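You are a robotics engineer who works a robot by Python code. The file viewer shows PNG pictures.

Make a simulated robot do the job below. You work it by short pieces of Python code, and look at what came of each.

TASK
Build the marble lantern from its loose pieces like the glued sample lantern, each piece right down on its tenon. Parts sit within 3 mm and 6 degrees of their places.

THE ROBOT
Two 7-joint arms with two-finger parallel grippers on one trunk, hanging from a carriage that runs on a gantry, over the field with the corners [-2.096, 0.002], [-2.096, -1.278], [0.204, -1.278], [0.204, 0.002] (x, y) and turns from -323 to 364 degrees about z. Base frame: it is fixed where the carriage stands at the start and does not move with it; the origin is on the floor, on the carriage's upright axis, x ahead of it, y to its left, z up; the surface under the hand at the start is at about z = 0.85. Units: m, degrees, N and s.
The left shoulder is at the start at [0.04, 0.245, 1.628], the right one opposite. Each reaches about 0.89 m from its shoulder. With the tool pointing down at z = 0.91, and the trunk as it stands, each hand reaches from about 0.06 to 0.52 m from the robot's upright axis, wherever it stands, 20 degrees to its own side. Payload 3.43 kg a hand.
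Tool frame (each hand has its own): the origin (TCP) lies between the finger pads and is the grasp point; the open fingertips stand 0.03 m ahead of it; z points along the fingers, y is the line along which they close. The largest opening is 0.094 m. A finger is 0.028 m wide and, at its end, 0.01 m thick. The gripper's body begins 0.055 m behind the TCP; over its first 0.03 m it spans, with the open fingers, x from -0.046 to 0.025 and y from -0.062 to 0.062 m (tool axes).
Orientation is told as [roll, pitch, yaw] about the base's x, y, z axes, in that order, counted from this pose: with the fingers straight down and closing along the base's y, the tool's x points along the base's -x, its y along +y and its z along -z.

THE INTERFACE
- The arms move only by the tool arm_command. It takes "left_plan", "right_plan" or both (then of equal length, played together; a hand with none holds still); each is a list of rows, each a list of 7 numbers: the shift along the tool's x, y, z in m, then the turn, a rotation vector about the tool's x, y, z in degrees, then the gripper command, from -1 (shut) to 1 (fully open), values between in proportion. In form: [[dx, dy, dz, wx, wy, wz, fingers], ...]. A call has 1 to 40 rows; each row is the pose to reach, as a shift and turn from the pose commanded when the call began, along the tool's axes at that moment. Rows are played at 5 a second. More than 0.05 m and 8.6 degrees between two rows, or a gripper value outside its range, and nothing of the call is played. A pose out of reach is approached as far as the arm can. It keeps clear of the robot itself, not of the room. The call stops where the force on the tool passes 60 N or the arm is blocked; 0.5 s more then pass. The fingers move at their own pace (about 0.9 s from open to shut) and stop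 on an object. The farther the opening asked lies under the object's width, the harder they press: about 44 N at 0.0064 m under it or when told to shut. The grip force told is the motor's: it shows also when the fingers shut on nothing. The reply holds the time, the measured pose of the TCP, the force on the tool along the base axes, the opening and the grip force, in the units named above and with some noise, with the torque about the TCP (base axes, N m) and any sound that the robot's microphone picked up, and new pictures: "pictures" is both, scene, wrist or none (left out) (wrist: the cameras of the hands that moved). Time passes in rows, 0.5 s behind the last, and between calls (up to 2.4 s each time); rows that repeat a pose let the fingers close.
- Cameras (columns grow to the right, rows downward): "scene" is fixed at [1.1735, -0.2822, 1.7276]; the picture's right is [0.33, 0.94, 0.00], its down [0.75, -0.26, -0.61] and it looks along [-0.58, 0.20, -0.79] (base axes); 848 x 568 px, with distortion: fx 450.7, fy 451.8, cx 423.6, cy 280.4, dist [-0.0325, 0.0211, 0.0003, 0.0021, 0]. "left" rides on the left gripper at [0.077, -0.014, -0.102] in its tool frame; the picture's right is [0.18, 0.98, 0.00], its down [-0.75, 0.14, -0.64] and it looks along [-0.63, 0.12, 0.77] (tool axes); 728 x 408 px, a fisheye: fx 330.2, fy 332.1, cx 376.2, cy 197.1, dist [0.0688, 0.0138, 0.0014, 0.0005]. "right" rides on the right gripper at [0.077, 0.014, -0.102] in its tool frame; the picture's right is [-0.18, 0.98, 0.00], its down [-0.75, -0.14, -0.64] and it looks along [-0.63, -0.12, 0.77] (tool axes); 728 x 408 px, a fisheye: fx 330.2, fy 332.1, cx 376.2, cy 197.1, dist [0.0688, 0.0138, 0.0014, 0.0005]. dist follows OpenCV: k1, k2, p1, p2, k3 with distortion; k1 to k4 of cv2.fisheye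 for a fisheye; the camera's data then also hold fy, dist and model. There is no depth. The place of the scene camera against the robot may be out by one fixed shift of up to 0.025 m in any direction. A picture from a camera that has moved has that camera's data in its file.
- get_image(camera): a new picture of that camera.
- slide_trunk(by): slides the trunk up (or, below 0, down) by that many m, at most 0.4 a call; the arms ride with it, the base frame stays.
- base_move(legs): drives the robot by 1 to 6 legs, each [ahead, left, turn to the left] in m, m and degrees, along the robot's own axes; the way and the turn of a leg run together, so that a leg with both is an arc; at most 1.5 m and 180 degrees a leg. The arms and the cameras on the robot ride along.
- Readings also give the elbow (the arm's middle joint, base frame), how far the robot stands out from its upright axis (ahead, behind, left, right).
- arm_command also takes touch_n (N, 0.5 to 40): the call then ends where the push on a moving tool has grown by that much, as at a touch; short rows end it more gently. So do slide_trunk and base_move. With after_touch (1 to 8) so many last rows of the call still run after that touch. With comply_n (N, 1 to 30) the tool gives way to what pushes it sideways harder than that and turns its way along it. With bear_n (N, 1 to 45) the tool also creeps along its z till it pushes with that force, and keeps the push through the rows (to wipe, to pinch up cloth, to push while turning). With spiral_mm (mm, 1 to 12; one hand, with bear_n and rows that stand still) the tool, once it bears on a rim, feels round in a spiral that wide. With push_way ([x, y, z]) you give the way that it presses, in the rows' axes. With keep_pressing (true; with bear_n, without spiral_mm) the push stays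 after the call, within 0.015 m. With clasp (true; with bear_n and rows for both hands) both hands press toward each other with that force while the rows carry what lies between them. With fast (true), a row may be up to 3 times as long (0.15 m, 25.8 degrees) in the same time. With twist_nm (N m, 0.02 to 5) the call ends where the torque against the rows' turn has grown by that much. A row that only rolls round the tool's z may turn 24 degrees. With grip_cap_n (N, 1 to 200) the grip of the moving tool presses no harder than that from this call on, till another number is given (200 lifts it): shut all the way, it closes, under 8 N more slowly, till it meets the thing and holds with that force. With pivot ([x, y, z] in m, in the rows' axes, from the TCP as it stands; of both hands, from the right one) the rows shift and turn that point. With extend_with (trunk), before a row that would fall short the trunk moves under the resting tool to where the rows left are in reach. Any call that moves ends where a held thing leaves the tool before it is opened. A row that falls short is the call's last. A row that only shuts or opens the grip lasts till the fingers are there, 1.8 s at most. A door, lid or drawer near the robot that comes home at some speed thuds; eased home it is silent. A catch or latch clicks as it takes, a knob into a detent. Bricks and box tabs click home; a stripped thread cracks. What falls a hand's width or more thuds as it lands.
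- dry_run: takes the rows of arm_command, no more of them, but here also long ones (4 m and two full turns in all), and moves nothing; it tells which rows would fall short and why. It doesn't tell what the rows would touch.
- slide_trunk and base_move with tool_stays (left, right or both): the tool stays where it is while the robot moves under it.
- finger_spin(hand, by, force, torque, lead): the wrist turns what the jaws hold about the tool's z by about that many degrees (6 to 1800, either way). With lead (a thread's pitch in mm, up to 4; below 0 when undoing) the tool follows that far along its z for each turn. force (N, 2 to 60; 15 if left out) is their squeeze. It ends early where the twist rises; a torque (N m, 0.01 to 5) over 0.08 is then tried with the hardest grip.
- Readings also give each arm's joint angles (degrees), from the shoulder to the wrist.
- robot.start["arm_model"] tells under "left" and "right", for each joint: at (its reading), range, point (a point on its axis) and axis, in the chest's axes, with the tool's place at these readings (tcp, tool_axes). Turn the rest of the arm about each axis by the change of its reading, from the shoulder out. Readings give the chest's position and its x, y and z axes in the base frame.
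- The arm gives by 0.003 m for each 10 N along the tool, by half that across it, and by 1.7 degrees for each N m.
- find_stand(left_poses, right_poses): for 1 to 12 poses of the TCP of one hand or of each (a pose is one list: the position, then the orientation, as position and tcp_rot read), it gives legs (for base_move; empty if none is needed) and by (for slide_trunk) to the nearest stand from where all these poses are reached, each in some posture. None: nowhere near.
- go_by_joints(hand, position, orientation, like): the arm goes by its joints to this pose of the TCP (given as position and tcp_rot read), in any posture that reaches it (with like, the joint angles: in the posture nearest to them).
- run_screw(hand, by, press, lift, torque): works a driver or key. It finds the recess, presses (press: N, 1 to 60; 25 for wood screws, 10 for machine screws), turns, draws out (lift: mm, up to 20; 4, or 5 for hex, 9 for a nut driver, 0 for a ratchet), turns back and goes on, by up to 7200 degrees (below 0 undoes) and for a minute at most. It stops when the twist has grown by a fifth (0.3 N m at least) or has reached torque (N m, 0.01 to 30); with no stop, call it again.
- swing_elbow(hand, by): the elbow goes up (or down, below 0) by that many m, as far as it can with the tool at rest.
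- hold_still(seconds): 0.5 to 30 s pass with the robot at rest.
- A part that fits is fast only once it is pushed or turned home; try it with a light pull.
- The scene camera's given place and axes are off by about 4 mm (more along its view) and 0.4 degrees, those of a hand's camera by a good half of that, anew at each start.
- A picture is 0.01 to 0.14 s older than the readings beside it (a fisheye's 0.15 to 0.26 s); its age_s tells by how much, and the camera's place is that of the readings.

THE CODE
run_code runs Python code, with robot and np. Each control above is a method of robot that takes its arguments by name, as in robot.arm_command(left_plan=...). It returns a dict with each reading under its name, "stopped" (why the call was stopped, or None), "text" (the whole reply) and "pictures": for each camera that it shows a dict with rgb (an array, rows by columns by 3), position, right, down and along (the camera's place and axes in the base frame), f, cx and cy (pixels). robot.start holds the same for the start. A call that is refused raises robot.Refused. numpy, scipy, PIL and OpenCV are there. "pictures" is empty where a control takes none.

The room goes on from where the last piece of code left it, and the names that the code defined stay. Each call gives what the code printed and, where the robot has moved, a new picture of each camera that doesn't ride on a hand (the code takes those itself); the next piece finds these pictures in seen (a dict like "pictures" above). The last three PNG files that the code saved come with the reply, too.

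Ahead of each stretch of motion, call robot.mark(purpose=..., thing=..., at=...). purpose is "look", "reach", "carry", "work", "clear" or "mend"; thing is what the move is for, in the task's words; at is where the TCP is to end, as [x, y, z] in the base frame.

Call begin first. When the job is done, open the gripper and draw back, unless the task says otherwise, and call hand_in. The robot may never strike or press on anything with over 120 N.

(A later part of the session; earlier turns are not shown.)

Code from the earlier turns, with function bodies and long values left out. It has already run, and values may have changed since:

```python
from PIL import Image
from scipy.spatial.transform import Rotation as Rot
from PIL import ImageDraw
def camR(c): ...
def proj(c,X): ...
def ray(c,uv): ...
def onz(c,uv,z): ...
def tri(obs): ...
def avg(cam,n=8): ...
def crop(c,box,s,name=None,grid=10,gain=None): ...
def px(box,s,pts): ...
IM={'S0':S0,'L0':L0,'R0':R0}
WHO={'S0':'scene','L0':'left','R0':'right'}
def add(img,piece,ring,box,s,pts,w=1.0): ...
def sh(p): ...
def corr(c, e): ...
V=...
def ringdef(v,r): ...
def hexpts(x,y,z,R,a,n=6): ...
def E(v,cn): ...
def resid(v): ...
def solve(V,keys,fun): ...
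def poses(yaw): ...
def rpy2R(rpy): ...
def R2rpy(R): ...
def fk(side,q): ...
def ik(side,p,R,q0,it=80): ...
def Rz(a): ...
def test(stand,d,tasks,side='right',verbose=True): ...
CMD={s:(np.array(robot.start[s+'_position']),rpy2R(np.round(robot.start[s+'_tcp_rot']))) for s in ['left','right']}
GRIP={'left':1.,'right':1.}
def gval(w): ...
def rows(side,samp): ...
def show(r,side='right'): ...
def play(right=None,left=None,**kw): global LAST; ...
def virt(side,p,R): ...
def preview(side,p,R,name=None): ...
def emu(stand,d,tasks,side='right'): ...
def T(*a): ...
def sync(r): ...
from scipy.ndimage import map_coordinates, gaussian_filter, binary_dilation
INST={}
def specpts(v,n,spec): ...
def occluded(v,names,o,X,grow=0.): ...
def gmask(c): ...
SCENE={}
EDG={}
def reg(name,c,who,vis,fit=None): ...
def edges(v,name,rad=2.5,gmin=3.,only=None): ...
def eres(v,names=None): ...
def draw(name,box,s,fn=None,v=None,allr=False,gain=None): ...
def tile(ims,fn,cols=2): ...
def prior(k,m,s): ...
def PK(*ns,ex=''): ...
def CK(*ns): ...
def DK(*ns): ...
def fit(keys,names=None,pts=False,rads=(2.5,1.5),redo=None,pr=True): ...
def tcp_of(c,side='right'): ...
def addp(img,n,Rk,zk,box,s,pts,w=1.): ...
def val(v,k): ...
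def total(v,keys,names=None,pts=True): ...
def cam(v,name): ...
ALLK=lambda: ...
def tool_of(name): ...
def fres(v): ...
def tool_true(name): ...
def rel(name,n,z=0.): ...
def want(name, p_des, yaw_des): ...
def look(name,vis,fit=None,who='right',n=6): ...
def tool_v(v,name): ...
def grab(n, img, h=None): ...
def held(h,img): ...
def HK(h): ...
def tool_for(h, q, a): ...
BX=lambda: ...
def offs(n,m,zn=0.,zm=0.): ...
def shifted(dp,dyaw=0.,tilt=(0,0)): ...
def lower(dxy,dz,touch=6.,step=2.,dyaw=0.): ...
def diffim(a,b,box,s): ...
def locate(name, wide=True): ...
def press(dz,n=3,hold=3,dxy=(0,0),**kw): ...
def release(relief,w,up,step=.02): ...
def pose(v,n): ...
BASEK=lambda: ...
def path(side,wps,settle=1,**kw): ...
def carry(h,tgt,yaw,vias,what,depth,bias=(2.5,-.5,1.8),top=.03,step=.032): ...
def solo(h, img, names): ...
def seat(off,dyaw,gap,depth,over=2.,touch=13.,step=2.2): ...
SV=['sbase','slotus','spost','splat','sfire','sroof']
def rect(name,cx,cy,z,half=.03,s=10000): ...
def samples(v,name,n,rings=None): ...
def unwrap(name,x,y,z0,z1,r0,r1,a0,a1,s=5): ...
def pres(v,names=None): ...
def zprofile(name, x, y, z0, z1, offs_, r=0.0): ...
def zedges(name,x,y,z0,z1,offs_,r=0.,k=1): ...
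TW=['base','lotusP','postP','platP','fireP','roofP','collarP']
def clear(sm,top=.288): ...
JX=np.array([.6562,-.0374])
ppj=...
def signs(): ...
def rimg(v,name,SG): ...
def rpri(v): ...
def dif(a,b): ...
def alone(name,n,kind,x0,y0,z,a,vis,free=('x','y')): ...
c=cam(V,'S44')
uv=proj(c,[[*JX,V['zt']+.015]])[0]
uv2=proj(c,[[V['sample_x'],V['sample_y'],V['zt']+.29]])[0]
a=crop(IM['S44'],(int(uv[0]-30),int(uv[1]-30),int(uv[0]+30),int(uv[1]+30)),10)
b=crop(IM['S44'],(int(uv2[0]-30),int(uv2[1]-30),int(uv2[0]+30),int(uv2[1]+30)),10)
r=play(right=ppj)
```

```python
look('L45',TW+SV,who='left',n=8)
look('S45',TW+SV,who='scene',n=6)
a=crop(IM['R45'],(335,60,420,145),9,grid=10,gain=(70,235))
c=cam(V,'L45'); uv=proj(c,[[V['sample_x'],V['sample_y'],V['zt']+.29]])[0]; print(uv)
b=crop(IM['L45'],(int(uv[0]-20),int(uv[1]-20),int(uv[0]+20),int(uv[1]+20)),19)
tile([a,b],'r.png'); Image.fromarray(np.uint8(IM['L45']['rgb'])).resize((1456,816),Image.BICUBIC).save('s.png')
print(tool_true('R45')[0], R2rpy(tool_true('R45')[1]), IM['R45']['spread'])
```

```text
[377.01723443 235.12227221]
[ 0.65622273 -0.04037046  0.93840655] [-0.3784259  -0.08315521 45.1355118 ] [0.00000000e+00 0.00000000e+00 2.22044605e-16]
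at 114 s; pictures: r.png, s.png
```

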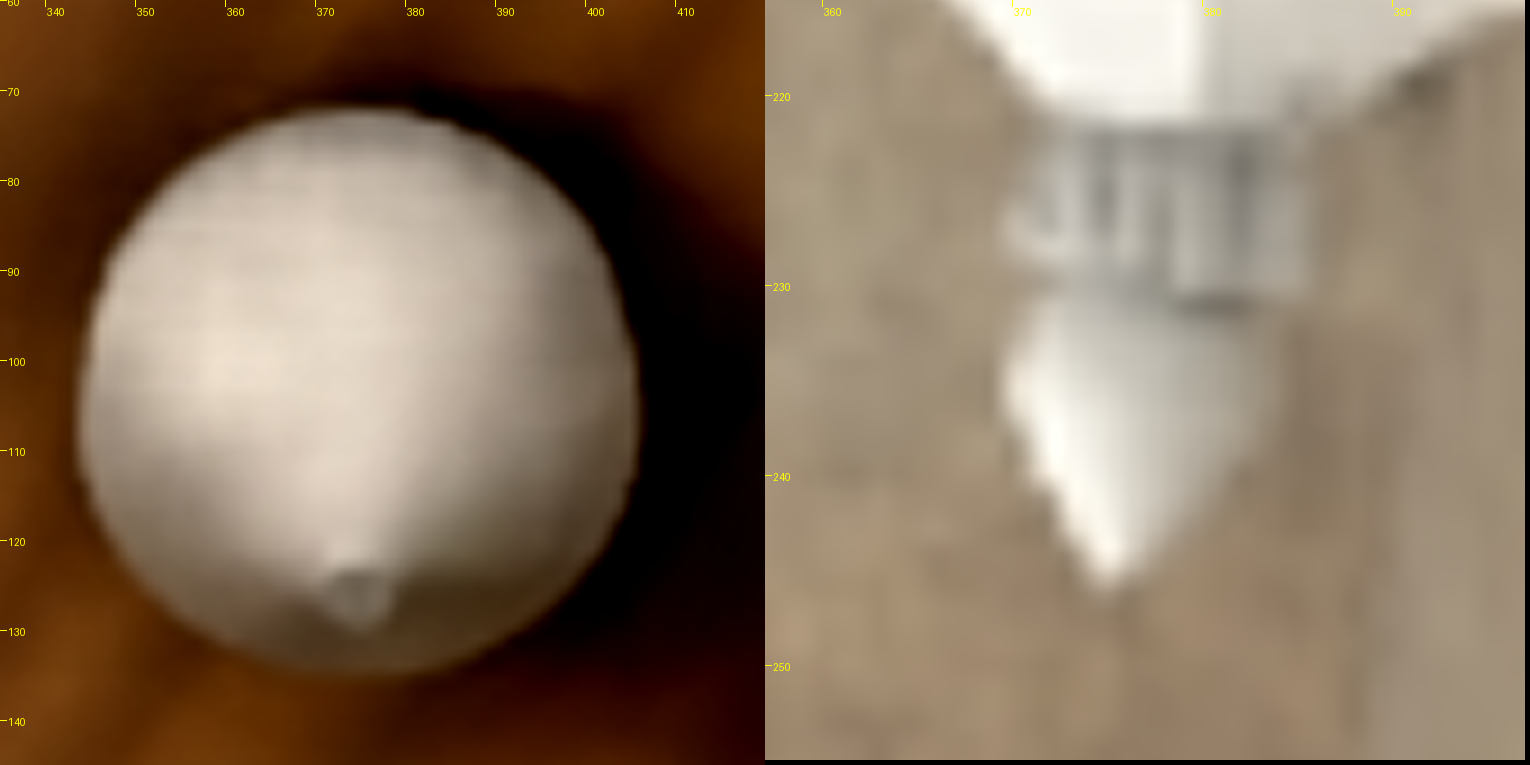

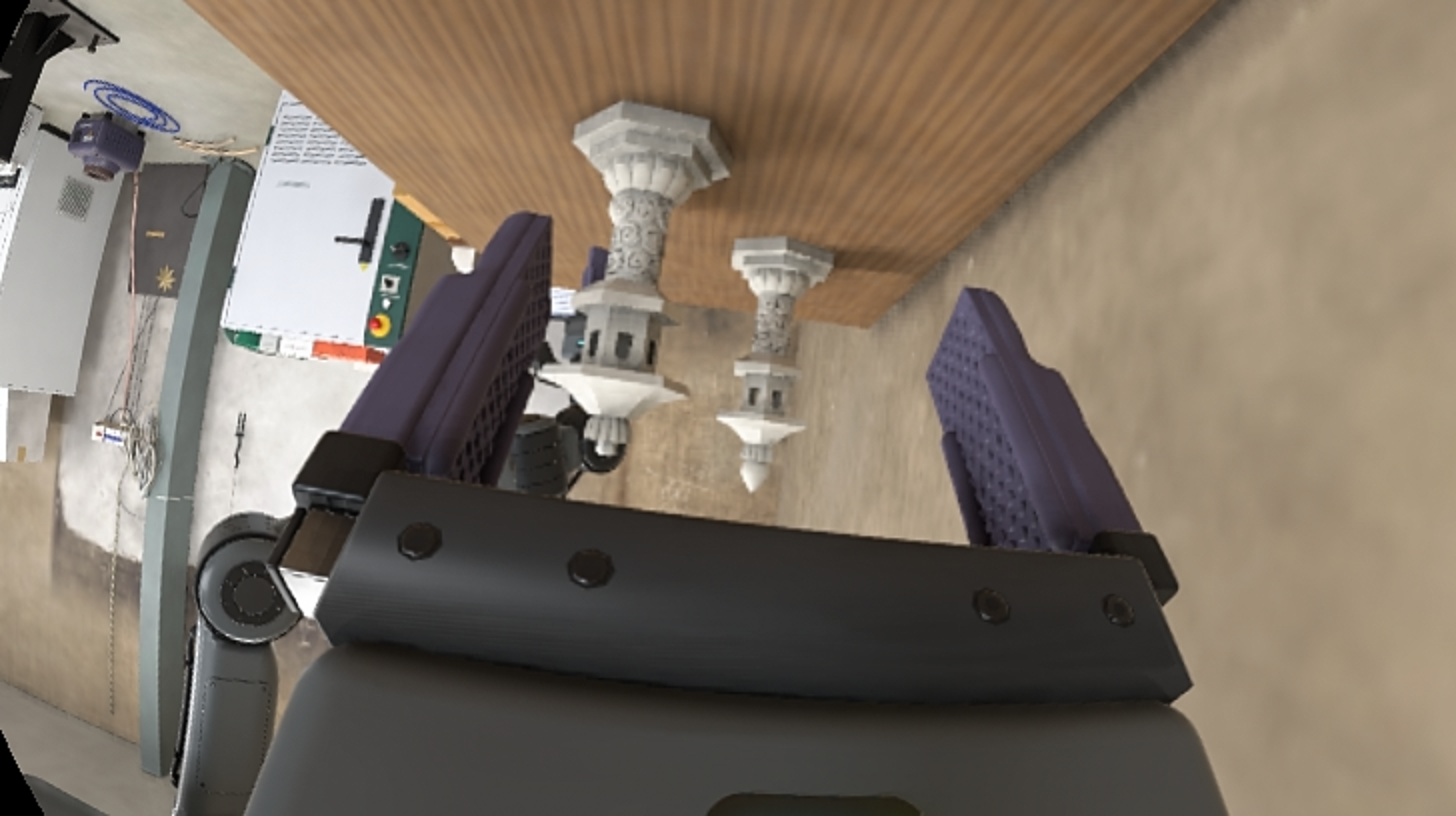

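```python
from scipy.ndimage import map_coordinates
from scipy.optimize import least_squares
from scipy.spatial import ConvexHull
locate('R45'); 
print(tool_true('R45')[0], R2rpy(tool_true('R45')[1]))
def outline(name,uv,r0,r1,n=72,w=(-.5,0,1.)):
    G=gaussian_filter(np.float32(IM[name]['rgb'])@np.array(w,np.float32),.4); out=[]
    for a in np.linspace(0,2*np.pi,n,endpoint=False):
        rr=np.arange(r0,r1,.05); p=map_coordinates(G,[uv[1]+rr*np.sin(a),uv[0]+rr*np.cos(a)],order=3)
        g=p[:-16]-p[16:]; i=np.argmax(g); wv=np.clip(g-.5*g[i],0,None); lo=i; hi=i
        while lo>0 and wv[lo-1]>0: lo-=1
        while hi<len(g)-1 and wv[hi+1]>0: hi+=1
        r_=(rr[8:-8][lo:hi+1]*wv[lo:hi+1]).sum()/wv[lo:hi+1].sum(); out.append([uv[0]+r_*np.cos(a),uv[1]+r_*np.sin(a),g[i]])
    return np.array(out)
OJ={'R45':outline('R45',(375,103.5),27,37),'S44':outline('S44',(448,315.5),5,11,36)}
th=np.linspace(0,2*np.pi,120,endpoint=False)
def jpts(prof,q,Q=np.eye(3)):
    return np.concatenate([np.stack([r*np.cos(th),r*np.sin(th),np.full_like(th,z)],1) for r,z in prof])@Q.T+q
def hulld(c,X,pts):
    h=ConvexHull(proj(c,X)); return (pts[:,:2]@h.equations[:,:2].T+h.equations[:,2]).max(1)
def prof_(p): return [(p[0],0),(p[1],p[2]),(p[3],p[4]),(p[5],p[6])]
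def res(p):
    pr=prof_(p[2:]); q=np.array([p[0],p[1],V['zt']]); X=jpts(pr,q)
    r=[hulld(cam(V,'R45'),X,OJ['R45'])/.25,hulld(cam(V,'S44'),jpts(pr,q+(p[9],p[10],0)),OJ['S44'])/.3]
    r.append((proj(cam(V,'R45'),[q+(0,0,p[8])])[0]-(374.7,126.4))/.3)
    r.append([(p[8]-.0415)/.001,(p[7]-.002)/.0003,p[9]/.0007,p[10]/.0007,(p[6]-.025)/.003,(p[5]-.013)/.003])
    return np.concatenate(r)
s=least_squares(res,[*JX,.014,.018,.013,.013,.025,.002,.0415,0,0],x_scale=.001,loss='soft_l1'); print(np.round(s.x*1000,2),np.sqrt((s.fun**2).mean()))
JP=prof_(s.x[2:]); JQ=np.array([s.x[0],s.x[1],V['zt']])
def showj(name,box,sc,X,pts=None,gain=None):
    im=crop(IM[name],box,sc,gain=gain); d=ImageDraw.Draw(im)
    for x,y in (proj(cam(V,name),X)-box[:2])*sc: d.ellipse([x-1,y-1,x+1,y+1],fill=(255,0,0))
    if pts is not None:
        for x,y in (pts[:,:2]-box[:2])*sc: d.ellipse([x-2,y-2,x+2,y+2],fill=(0,120,255))
    return im
Xs=jpts(JP,np.array([V['sample_x'],V['sample_y'],V['zt']+.2750]))
tile([showj('R45',(335,60,420,145),7,jpts(JP,JQ),OJ['R45']),showj('S44',(433,300,463,330),20,jpts(JP,JQ),OJ['S44']),showj('S44',(572,245,602,275),20,Xs),showj('L45',(362,220,392,250),20,Xs)],'r.png')
```

```text
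R45 score 46.7 d [ 0.89 -0.    0.77  0.11  0.1   0.09]
[ 0.65614493 -0.03936351  0.9378196 ] [-0.38703752 -0.08776276 45.1358017 ]
[ 6.5521e+02 -4.0390e+01  9.2600e+00  1.7290e+01  1.0850e+01  1.7280e+01
  2.0440e+01  2.0000e+00  4.2280e+01  1.2100e+00 -1.4000e-01] 0.7682107869120716
at 114 s; pictures: r.png
```

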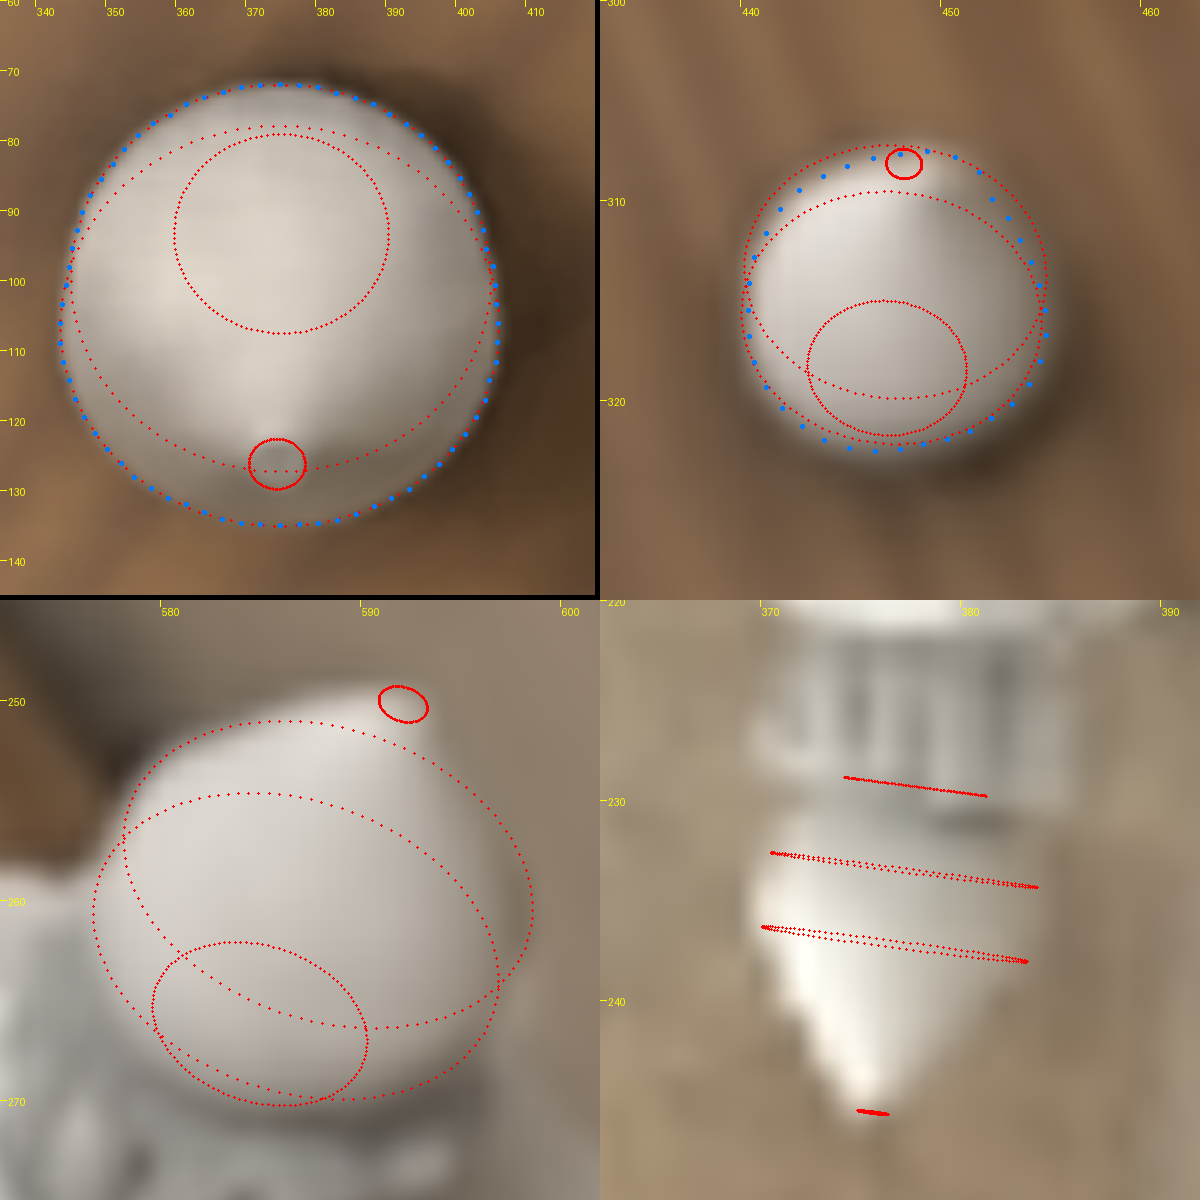

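```python
o=outline('S44',(587,260.5),7,14,48,w=(0,.3,.7)); OJ['sS']=o[(o[:,1]<266)]
o=outline('L45',(376.3,237),4,10.5,48,w=(0,.3,.7)); OJ['sL']=o[(o[:,1]>231.5)&(o[:,2]>4)]
sq=np.array([V['sample_x'],V['sample_y'],V['zt']+.2750])
def res(p):
    pr=prof_(p[2:]); q=np.array([p[0],p[1],V['zt']]); X=jpts(pr,q)
    r=[hulld(cam(V,'R45'),X,OJ['R45'])/.25,hulld(cam(V,'S44'),jpts(pr,q+(p[9],p[10],0)),OJ['S44'])/.3]
    r.append(hulld(cam(V,'S44'),jpts(pr,sq+(p[11],p[12],0)),OJ['sS'])/.3); r.append(hulld(cam(V,'L45'),jpts(pr,sq+(0,p[13],p[14])),OJ['sL'])/.4)
    r.append((proj(cam(V,'R45'),[q+(0,0,p[8])])[0]-(374.7,126.4))/.3)
    r.append([(p[8]-.0415)/.001,(p[7]-.002)/.0003,(p[6]-.025)/.005,(p[5]-.013)/.005,*(p[9:]/.001)])
    return np.concatenate(r)
for x0 in ([.0145,.018,.014,.013,.027],[.012,.016,.004,.018,.016]):
    s=least_squares(res,[.6555,-.0395,*x0,.002,.0415,0,0,0,0,0,0],x_scale=.001,loss='soft_l1'); print(np.round(s.x*1000,2),s.cost)
    if x0[0]==.0145: sb=s
s=sb; p=s.x; JP=prof_(s.x[2:]); JQ=np.array([s.x[0],s.x[1],V['zt']])
tile([showj('R45',(335,60,420,145),7,jpts(JP,JQ),OJ['R45']),showj('S44',(433,300,463,330),20,jpts(JP,JQ+(p[9],p[10],0)),OJ['S44']),showj('S44',(572,245,602,275),20,jpts(JP,sq+(p[11],p[12],0)),OJ['sS']),showj('L45',(362,220,392,250),20,jpts(JP,sq+(0,p[13],p[14])),OJ['sL'])],'r.png')
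```

```text
[ 6.5533e+02 -4.0300e+01 -0.0000e+00  1.7350e+01  1.0660e+01  1.7310e+01
  2.0080e+01  2.0600e+00  4.1980e+01  9.2000e-01 -1.5000e-01 -5.0000e-02
 -1.9900e+00 -1.3900e+00  5.6000e-01] 92.70598214535481
[ 6.5528e+02 -4.0340e+01  0.0000e+00  1.7340e+01  1.0820e+01  1.7290e+01
  2.0220e+01  2.0600e+00  4.2050e+01  1.0900e+00 -1.7000e-01  1.0000e-02
 -2.0600e+00 -1.3800e+00  4.8000e-01] 92.59885653968867
at 114 s; pictures: r.png
```

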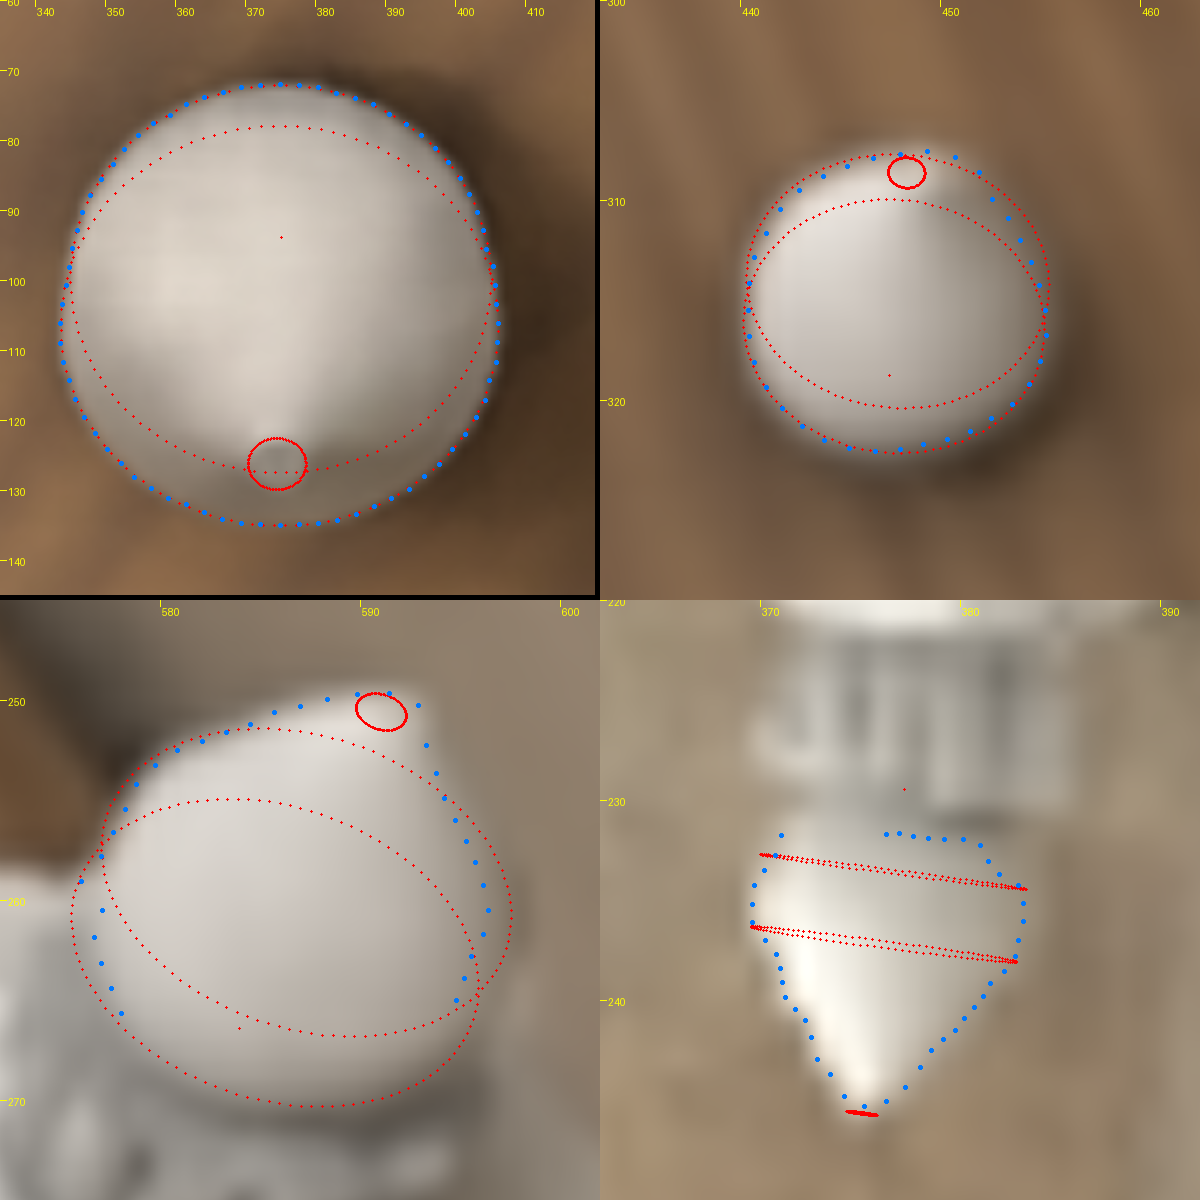

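```python
JQ=np.array([.6553,-.0403,V['zt']])
p,R=want('R45',JQ+(0,0,.0342),45.)
pp=path('right',[(p,R,None)],step=.02); print(len(pp),clear(pp))
r=play(right=pp)
look('R46',TW+SV,fit=['base','lotusP','sbase'])
Image.fromarray(np.uint8(IM['R46']['rgb'])).resize((1456,816),Image.BICUBIC).save('r.png')
print(tool_true('R46')[0], R2rpy(tool_true('R46')[1]))
```

```text
6 [(0.034, 3, (0, 0, -0.19)), (0.106, 5, (0, 0, -0.19))]
stopped: None | t 115.5 | pos [0.6565, -0.0386, 0.8844] rot [0.3, 0.1, 45.1] F [-0.4, 0.2, 0.7] M [0.01, 0.01, -0.02] open 0.0547 grip 0.0 q [5.8, -0.1, 44.6, 53.8, 7.3, -57.8, -4.6] chest [0.1978, -0.3556, 1.6274]
["right joints allow a turn about the tool's z of: [290.0, -350.0]"]
[ 0.65742258 -0.03917735  0.88519135] [ 0.17385643  0.12417449 45.19056907]
at 116 s; pictures: scene, r.png
```

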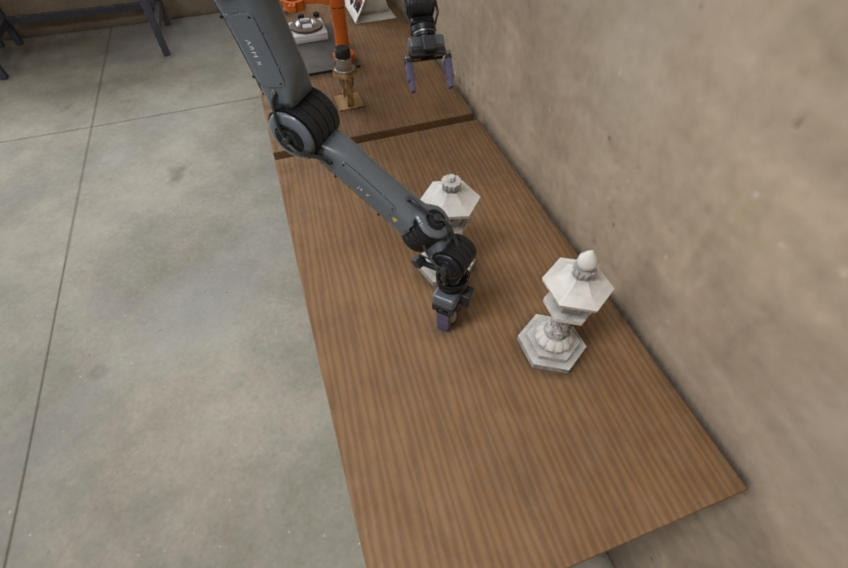

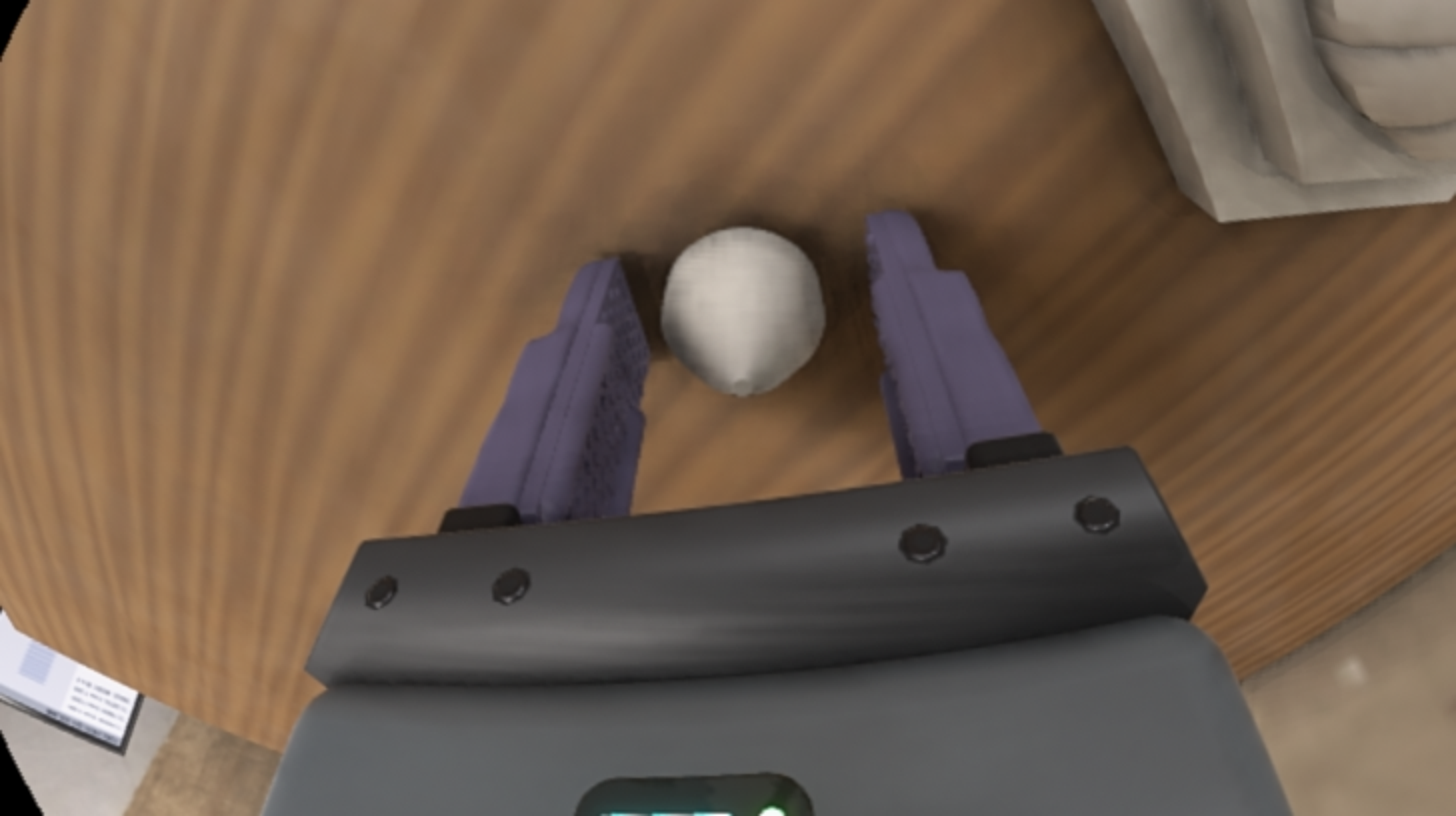

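```python
locate('R46'); print(tool_true('R46')[0], R2rpy(tool_true('R46')[1]))
OJ['R46']=outline('R46',(371.5,155),34,47)
ZS=np.array([0,3,6,9,12,15,18,21,24,27,30,33,36,39])/1000
def prof2(p): return list(zip(p[:len(ZS)],ZS))+[(p[-2],p[-1])]
r0=np.array([13,14.8,16.2,17.2,17.7,17.8,17.5,16.6,15.2,13.4,11.3,9,6.7,4.3,2,42])/1000
TIP={'R45':(374.7,126.4),'R46':(370.6,194.0)}
def res(p):
    pr=prof2(p[:16]); q=np.array([p[16],p[17],V['zt']]); e=p[18:]
    q45=q+e[0:3]
    r=[hulld(cam(V,'R46'),jpts(pr,q),OJ['R46'])/.25,hulld(cam(V,'R45'),jpts(pr,q45),OJ['R45'])/.25,hulld(cam(V,'S44'),jpts(pr,q+(e[3],e[4],0)),OJ['S44'])/.5]
    r.append((proj(cam(V,'R45'),[q45+(0,0,p[15])])[0]-TIP['R45'])/.3); r.append((proj(cam(V,'R46'),[q+(0,0,p[15])])[0]-TIP['R46'])/.3)
    r.append((p[:15]-r0[:15])/.002); r.append(np.diff(p[:15]-r0[:15],2)/.0004); r.append([(p[15]-.0418)/.0006,*(e/.0007)])
    return np.concatenate(r)
s=least_squares(res,[*r0,.6553,-.0403,0,0,0,0,0],x_scale=.001,loss='soft_l1'); print(np.round(s.x*1000,2),s.cost)
JP=prof2(s.x[:16]); JQ=np.array([s.x[16],s.x[17],V['zt']])
p,R=tool_true('R46'); print('jewel bottom in tool axes',np.round(R.T@(JQ-p)*1000,2))
tile([crop(IM['R46'],(322,105,422,205),7,gain=(70,235)),showj('R46',(322,105,422,205),7,jpts(JP,JQ)[::3],OJ['R46'])],'r.png')
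```

```text
R46 score 35.2 d [ 2.16 -1.35  0.   -0.11 -0.17 -0.1 ]
[ 0.65532201 -0.03796779  0.88432589] [ 0.18587732  0.12857304 45.19252038]
[ 1.2170e+01  1.4350e+01  1.6180e+01  1.7450e+01  1.7470e+01  1.7490e+01
  1.7510e+01  1.5920e+01  1.4120e+01  1.2320e+01  1.0390e+01  7.9100e+00
  5.5000e+00  3.0800e+00  9.5000e-01  4.0600e+01  6.5557e+02 -3.9500e+01
  2.0000e-02 -6.2000e-01  1.0300e+00 -1.2000e-01 -4.1000e-01] 51.20773010659378
jewel bottom in tool axes [ 0.84 -1.37 32.95]
at 116 s; pictures: r.png
```

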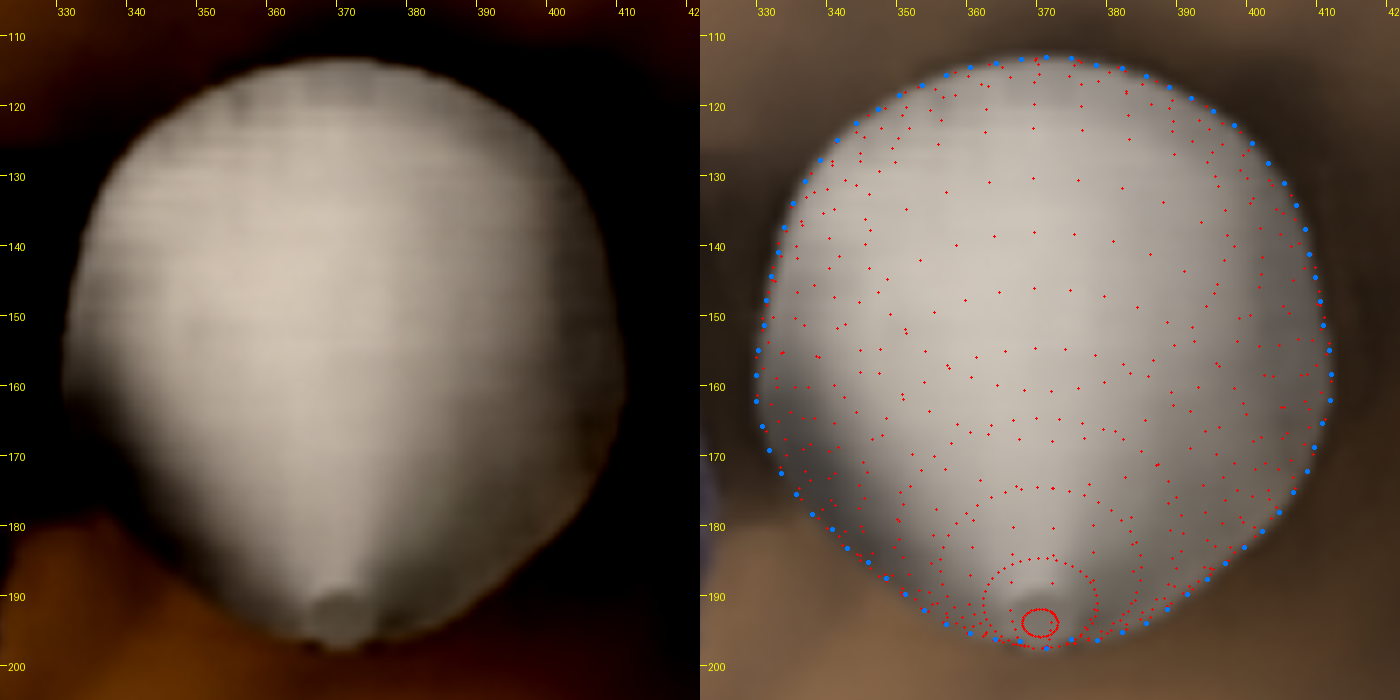

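```python
p,R=CMD['right']; p=p+R@np.array([0,-.0008,0])
r=play(right=[(p,R,GRIP['right']),(p,R,-1.)])
look('R47',TW+SV,fit=['base','lotusP','sbase'])
crop(IM['R47'],(290,80,460,230),7,'r.png',gain=(40,235))
```

```text
stopped: None | t 116.6 | pos [0.656, -0.0396, 0.8844] rot [0.2, 0.2, 44.6] F [-0.5, 0.0, 0.1] M [0.02, -0.01, 0.0] open 0.0329 grip 44.0 q [5.7, -0.2, 44.9, 53.9, 7.3, -57.8, -4.4] chest [0.1978, -0.3556, 1.6274]
["right joints allow a turn about the tool's z of: [290.0, -350.0]"]
at 117 s; pictures: scene, r.png
```

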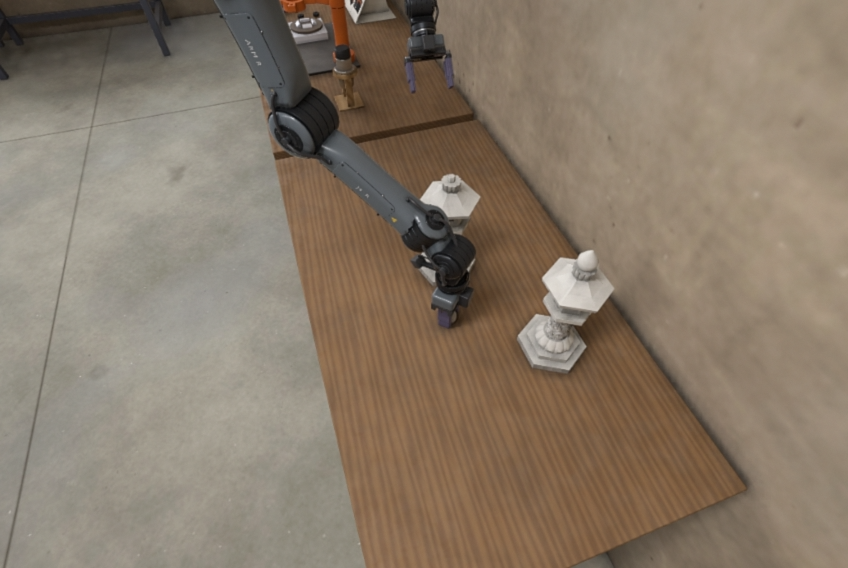

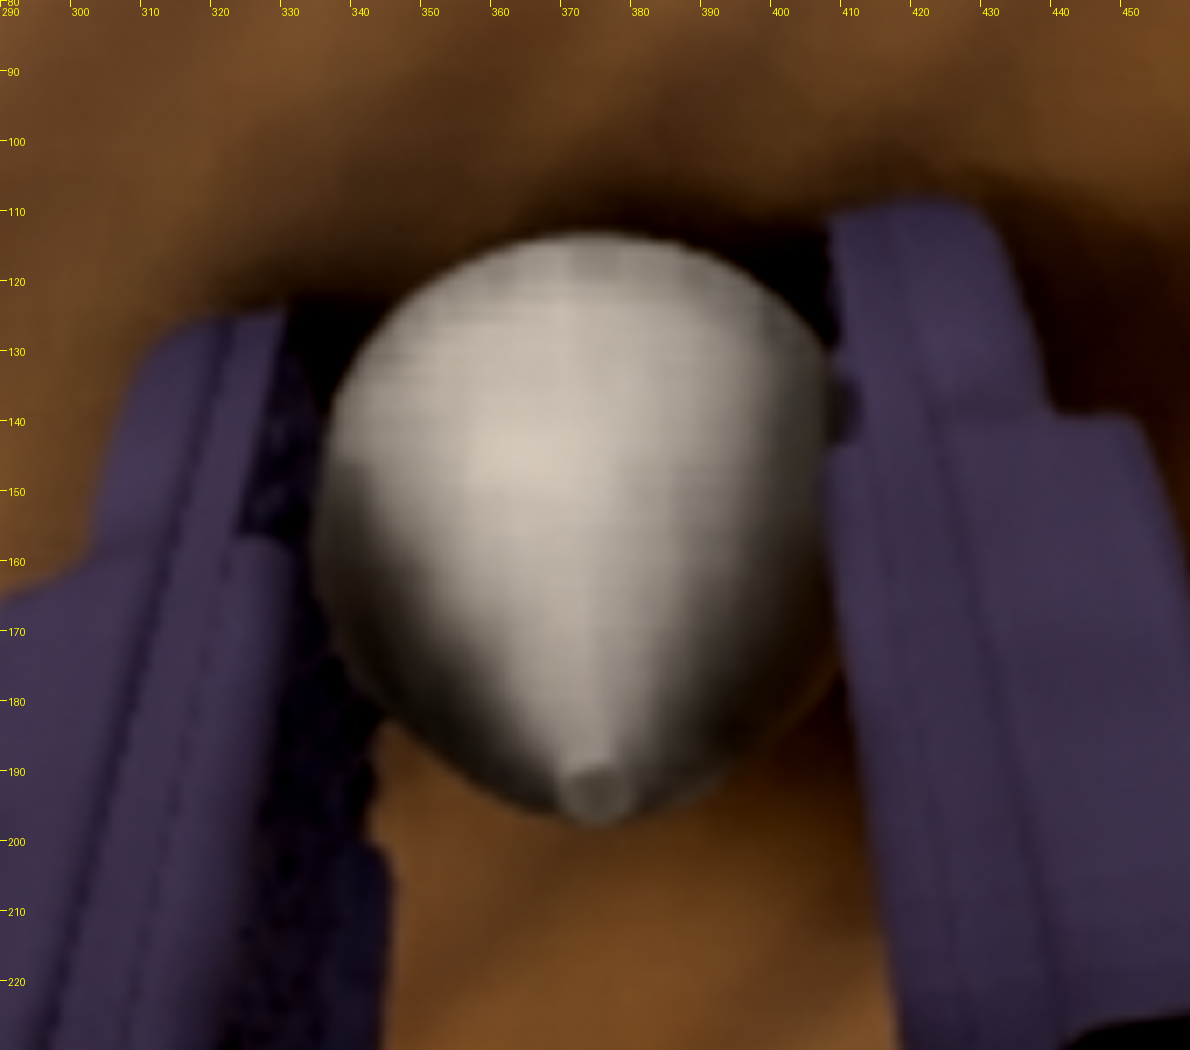

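```python
am=robot.start['arm_model']['right']
print({k:(np.round(v,3).tolist() if not isinstance(v,(list,dict)) else v) for k,v in am.items()})
def Rlook(yaw,tilt,az):
    ax=np.array([np.sin(np.radians(az)),-np.cos(np.radians(az)),0]); return Rot.from_rotvec(ax*np.radians(tilt)).as_matrix()@rpy2R([0,0,yaw])
cL=cam(V,'L45'); print(cL['position'])
for P in [(0.21,0.09,1.12),(0.24,0.085,1.12)]:
  for yaw in (15,30,45):
    for tilt,az in [(55,160),(65,160),(65,145)]:
        R=Rlook(yaw,tilt,az); B=np.array(P)+R@[0,0,.033]; d=cL['position']-B; D=np.linalg.norm(d)
        pp=path('right',[((.675,-.08,.97),None,None),((.62,-.12,1.12),Rlook((45+yaw)/2,8,az),None),((.40,-.07,1.15),Rlook(yaw,tilt*.55,az),None),(P,R,None)],step=.038,blend=.08)
        t=robot.dry_run(right_plan=rows('right',pp))['text']
        print(P,yaw,tilt,az,np.round(R[:,2],2),'obl',round(np.degrees(np.arccos(d@R[:,2]/D))),'D',round(D,3),proj(cL,B).round(),len(pp),clear(pp)[0],t[:150])
```

```text
{'at': [7.89, -2.88, 3.39, 95.82, -13.89, -103.92, 10.52], 'range': [[-66.0, 170.0], [-23.0, 147.0], [-147.0, 147.0], [2.0, 144.0], [-84.0, 84.0], [-115.0, 115.0], [-172.0, 172.0]], 'point': [[0.04, -0.1732, 0.0], [0.04, -0.2462, 0.0], [0.0539, -0.2411, -0.1005], [0.1174, -0.231, -0.331], [0.3994, -0.2477, -0.2952], [0.474, -0.2339, -0.2764], [0.474, -0.2339, -0.3314]], 'axis': [[0.0, -1.0, 0.0], [-0.9905, 0.0, -0.1372], [0.137, 0.0502, -0.9893], [-0.0517, -0.997, -0.0578], [0.2366, 0.044, -0.9706], [0.1826, -0.9832, 0.0], [0.0001, 0.0, -1.0]], 'slides': [False, False, False, False, False, False, False], 'tcp': [0.474, -0.2339, -0.4664], 'tool_axes': [[-1.0, 0.0, -0.0001], [0.0, 1.0, 0.0], [0.0001, 0.0, -1.0]]}
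[-0.06197427  0.11814977  1.12484566]
(0.21, 0.09, 1.12) 15 55 160 [-0.77  0.28 -0.57] obl 43 D 0.248 [[344. 192.]] 22 (0.029, 9, (-0.012, 0.035, 0.026)) every row is in reach
(0.21, 0.09, 1.12) 15 65 160 [-0.85  0.31 -0.42] obl 33 D 0.245 [[344. 198.]] 22 (0.03, 9, (-0.012, 0.035, 0.026)) every row is in reach
(0.21, 0.09, 1.12) 15 65 145 [-0.74  0.52 -0.42] obl 43 D 0.248 [[353. 200.]] 22 (0.032, 9, (-0.012, 0.035, 0.026)) every row is in reach
(0.21, 0.09, 1.12) 30 55 160 [-0.77  0.28 -0.57] obl 43 D 0.248 [[344. 192.]] 22 (0.031, 9, (-0.012, 0.035, 0.026)) every row is in reach
(0.21, 0.09, 1.12) 30 65 160 [-0.85  0.31 -0.42] obl 33 D 0.245 [[344. 198.]] 22 (0.032, 8, (-0.012, 0.035, 0.026)) every row is in reach
(0.21, 0.09, 1.12) 30 65 145 [-0.74  0.52 -0.42] obl 43 D 0.248 [[353. 200.]] 22 (0.033, 8, (-0.012, 0.035, 0.026)) every row is in reach
(0.21, 0.09, 1.12) 45 55 160 [-0.77  0.28 -0.57] obl 43 D 0.248 [[344. 192.]] 22 (0.032, 8, (-0.012, 0.035, 0.026)) every row is in reach
(0.21, 0.09, 1.12) 45 65 160 [-0.85  0.31 -0.42] obl 33 D 0.245 [[344. 198.]] 22 (0.033, 8, (-0.012, 0.035, 0.026)) every row is in reach
(0.21, 0.09, 1.12) 45 65 145 [-0.74  0.52 -0.42] obl 43 D 0.248 [[353. 200.]] 22 (0.033, 10, (0, 0, 0.02)) every row is in reach
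(0.24, 0.085, 1.12) 15 55 160 [-0.77  0.28 -0.57] obl 42 D 0.279 [[340. 195.]] 21 (0.03, 9, (-0.012, 0.035, 0.026)) every row is in reach
(0.24, 0.085, 1.12) 15 65 160 [-0.85  0.31 -0.42] obl 32 D 0.275 [[340. 201.]] 21 (0.03, 9, (-0.012, 0.035, 0.026)) every row is in reach
(0.24, 0.085, 1.12) 15 65 145 [-0.74  0.52 -0.42] obl 42 D 0.279 [[349. 202.]] 21 (0.031, 9, (-0.012, 0.035, 0.026)) every row is in reach
(0.24, 0.085, 1.12) 30 55 160 [-0.77  0.28 -0.57] obl 42 D 0.279 [[340. 195.]] 21 (0.031, 8, (-0.012, 0.035, 0.026)) every row is in reach
(0.24, 0.085, 1.12) 30 65 160 [-0.85  0.31 -0.42] obl 32 D 0.275 [[340. 201.]] 21 (0.031, 8, (-0.012, 0.035, 0.026)) every row is in reach
(0.24, 0.085, 1.12) 30 65 145 [-0.74  0.52 -0.42] obl 42 D 0.279 [[349. 202.]] 21 (0.033, 8, (-0.012, 0.035, 0.026)) every row is in reach
(0.24, 0.085, 1.12) 45 55 160 [-0.77  0.28 -0.57] obl 42 D 0.279 [[340. 195.]] 21 (0.032, 8, (-0.012, 0.035, 0.026)) every row is in reach
(0.24, 0.085, 1.12) 45 65 160 [-0.85  0.31 -0.42] obl 32 D 0.275 [[340. 201.]] 21 (0.033, 8, (-0.012, 0.035, 0.026)) every row is in reach
(0.24, 0.085, 1.12) 45 65 145 [-0.74  0.52 -0.42] obl 42 D 0.279 [[349. 202.]] 21 (0.033, 9, (0, 0, 0.02)) every row is in reach
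at 117 s; pictures: scene
```

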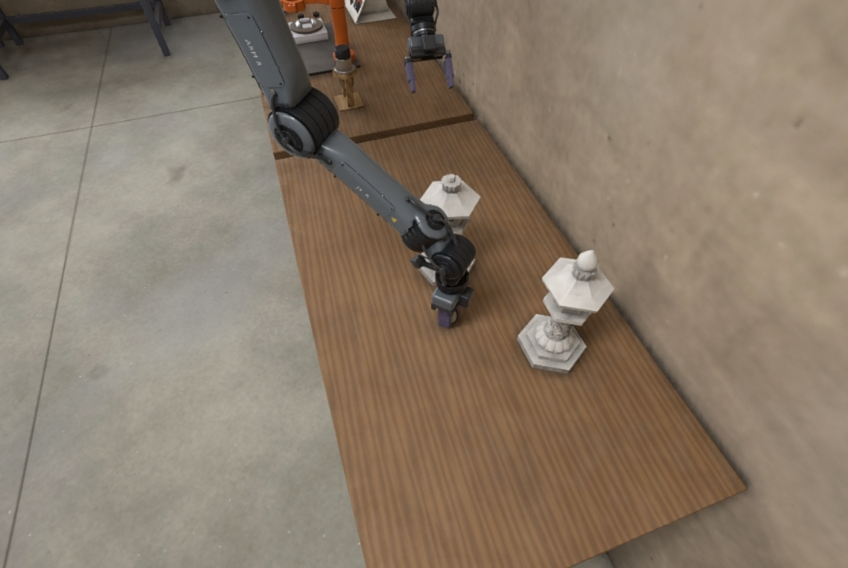

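```python
P=(.22,.09,1.12); yaw,tilt,az=30,62,158
pp=path('right',[((.67,-.065,.96),None,None),((.63,-.14,1.11),Rlook(40,8,az),None),((.40,-.105,1.15),Rlook(yaw,tilt*.55,az),None),(P,Rlook(yaw,tilt,az),None)],step=.038,blend=.08)
cl=clear(pp); t=robot.dry_run(right_plan=rows('right',pp))['text']; print(len(pp),cl,t,[np.round(s_[0],3).tolist() for s_ in pp[:5]])
assert 'every' in t and cl[0][0]>.03
robot.mark(purpose='look',thing="the socket under the jewel, to see how it is turned",at=list(P))
r=play(right=pp)
look('L48',TW+SV,who='left',n=12); look('R48',[],n=6)
Image.fromarray(np.uint8(IM['L48']['rgb'])).resize((1456,816),Image.BICUBIC).save('s.png')
crop(IM['L48'],(305,160,385,235),14,'r.png')
```

```text
22 [(0.04, 0, (0, 0, -0.19)), (0.109, 0, (0, 0, -0.19))] every row is in reach [[0.659, -0.043, 0.899], [0.664, -0.054, 0.928], [0.666, -0.068, 0.963], [0.66, -0.084, 0.997], [0.651, -0.1, 1.03]]
stopped: None | t 123.1 | pos [0.2189, 0.0877, 1.1205] rot [56.0, 33.0, 48.0] F [0.3, -0.8, -0.4] M [0.01, -0.02, -0.01] open 0.0329 grip 44.6 q [0.6, 11.0, -12.7, 84.3, -54.9, -14.8, 128.3] chest [0.1982, -0.3541, 1.6266]
["right joints allow a turn about the tool's z of: [60.0, -360.0]"]
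at 123 s; pictures: scene, s.png, r.png
```

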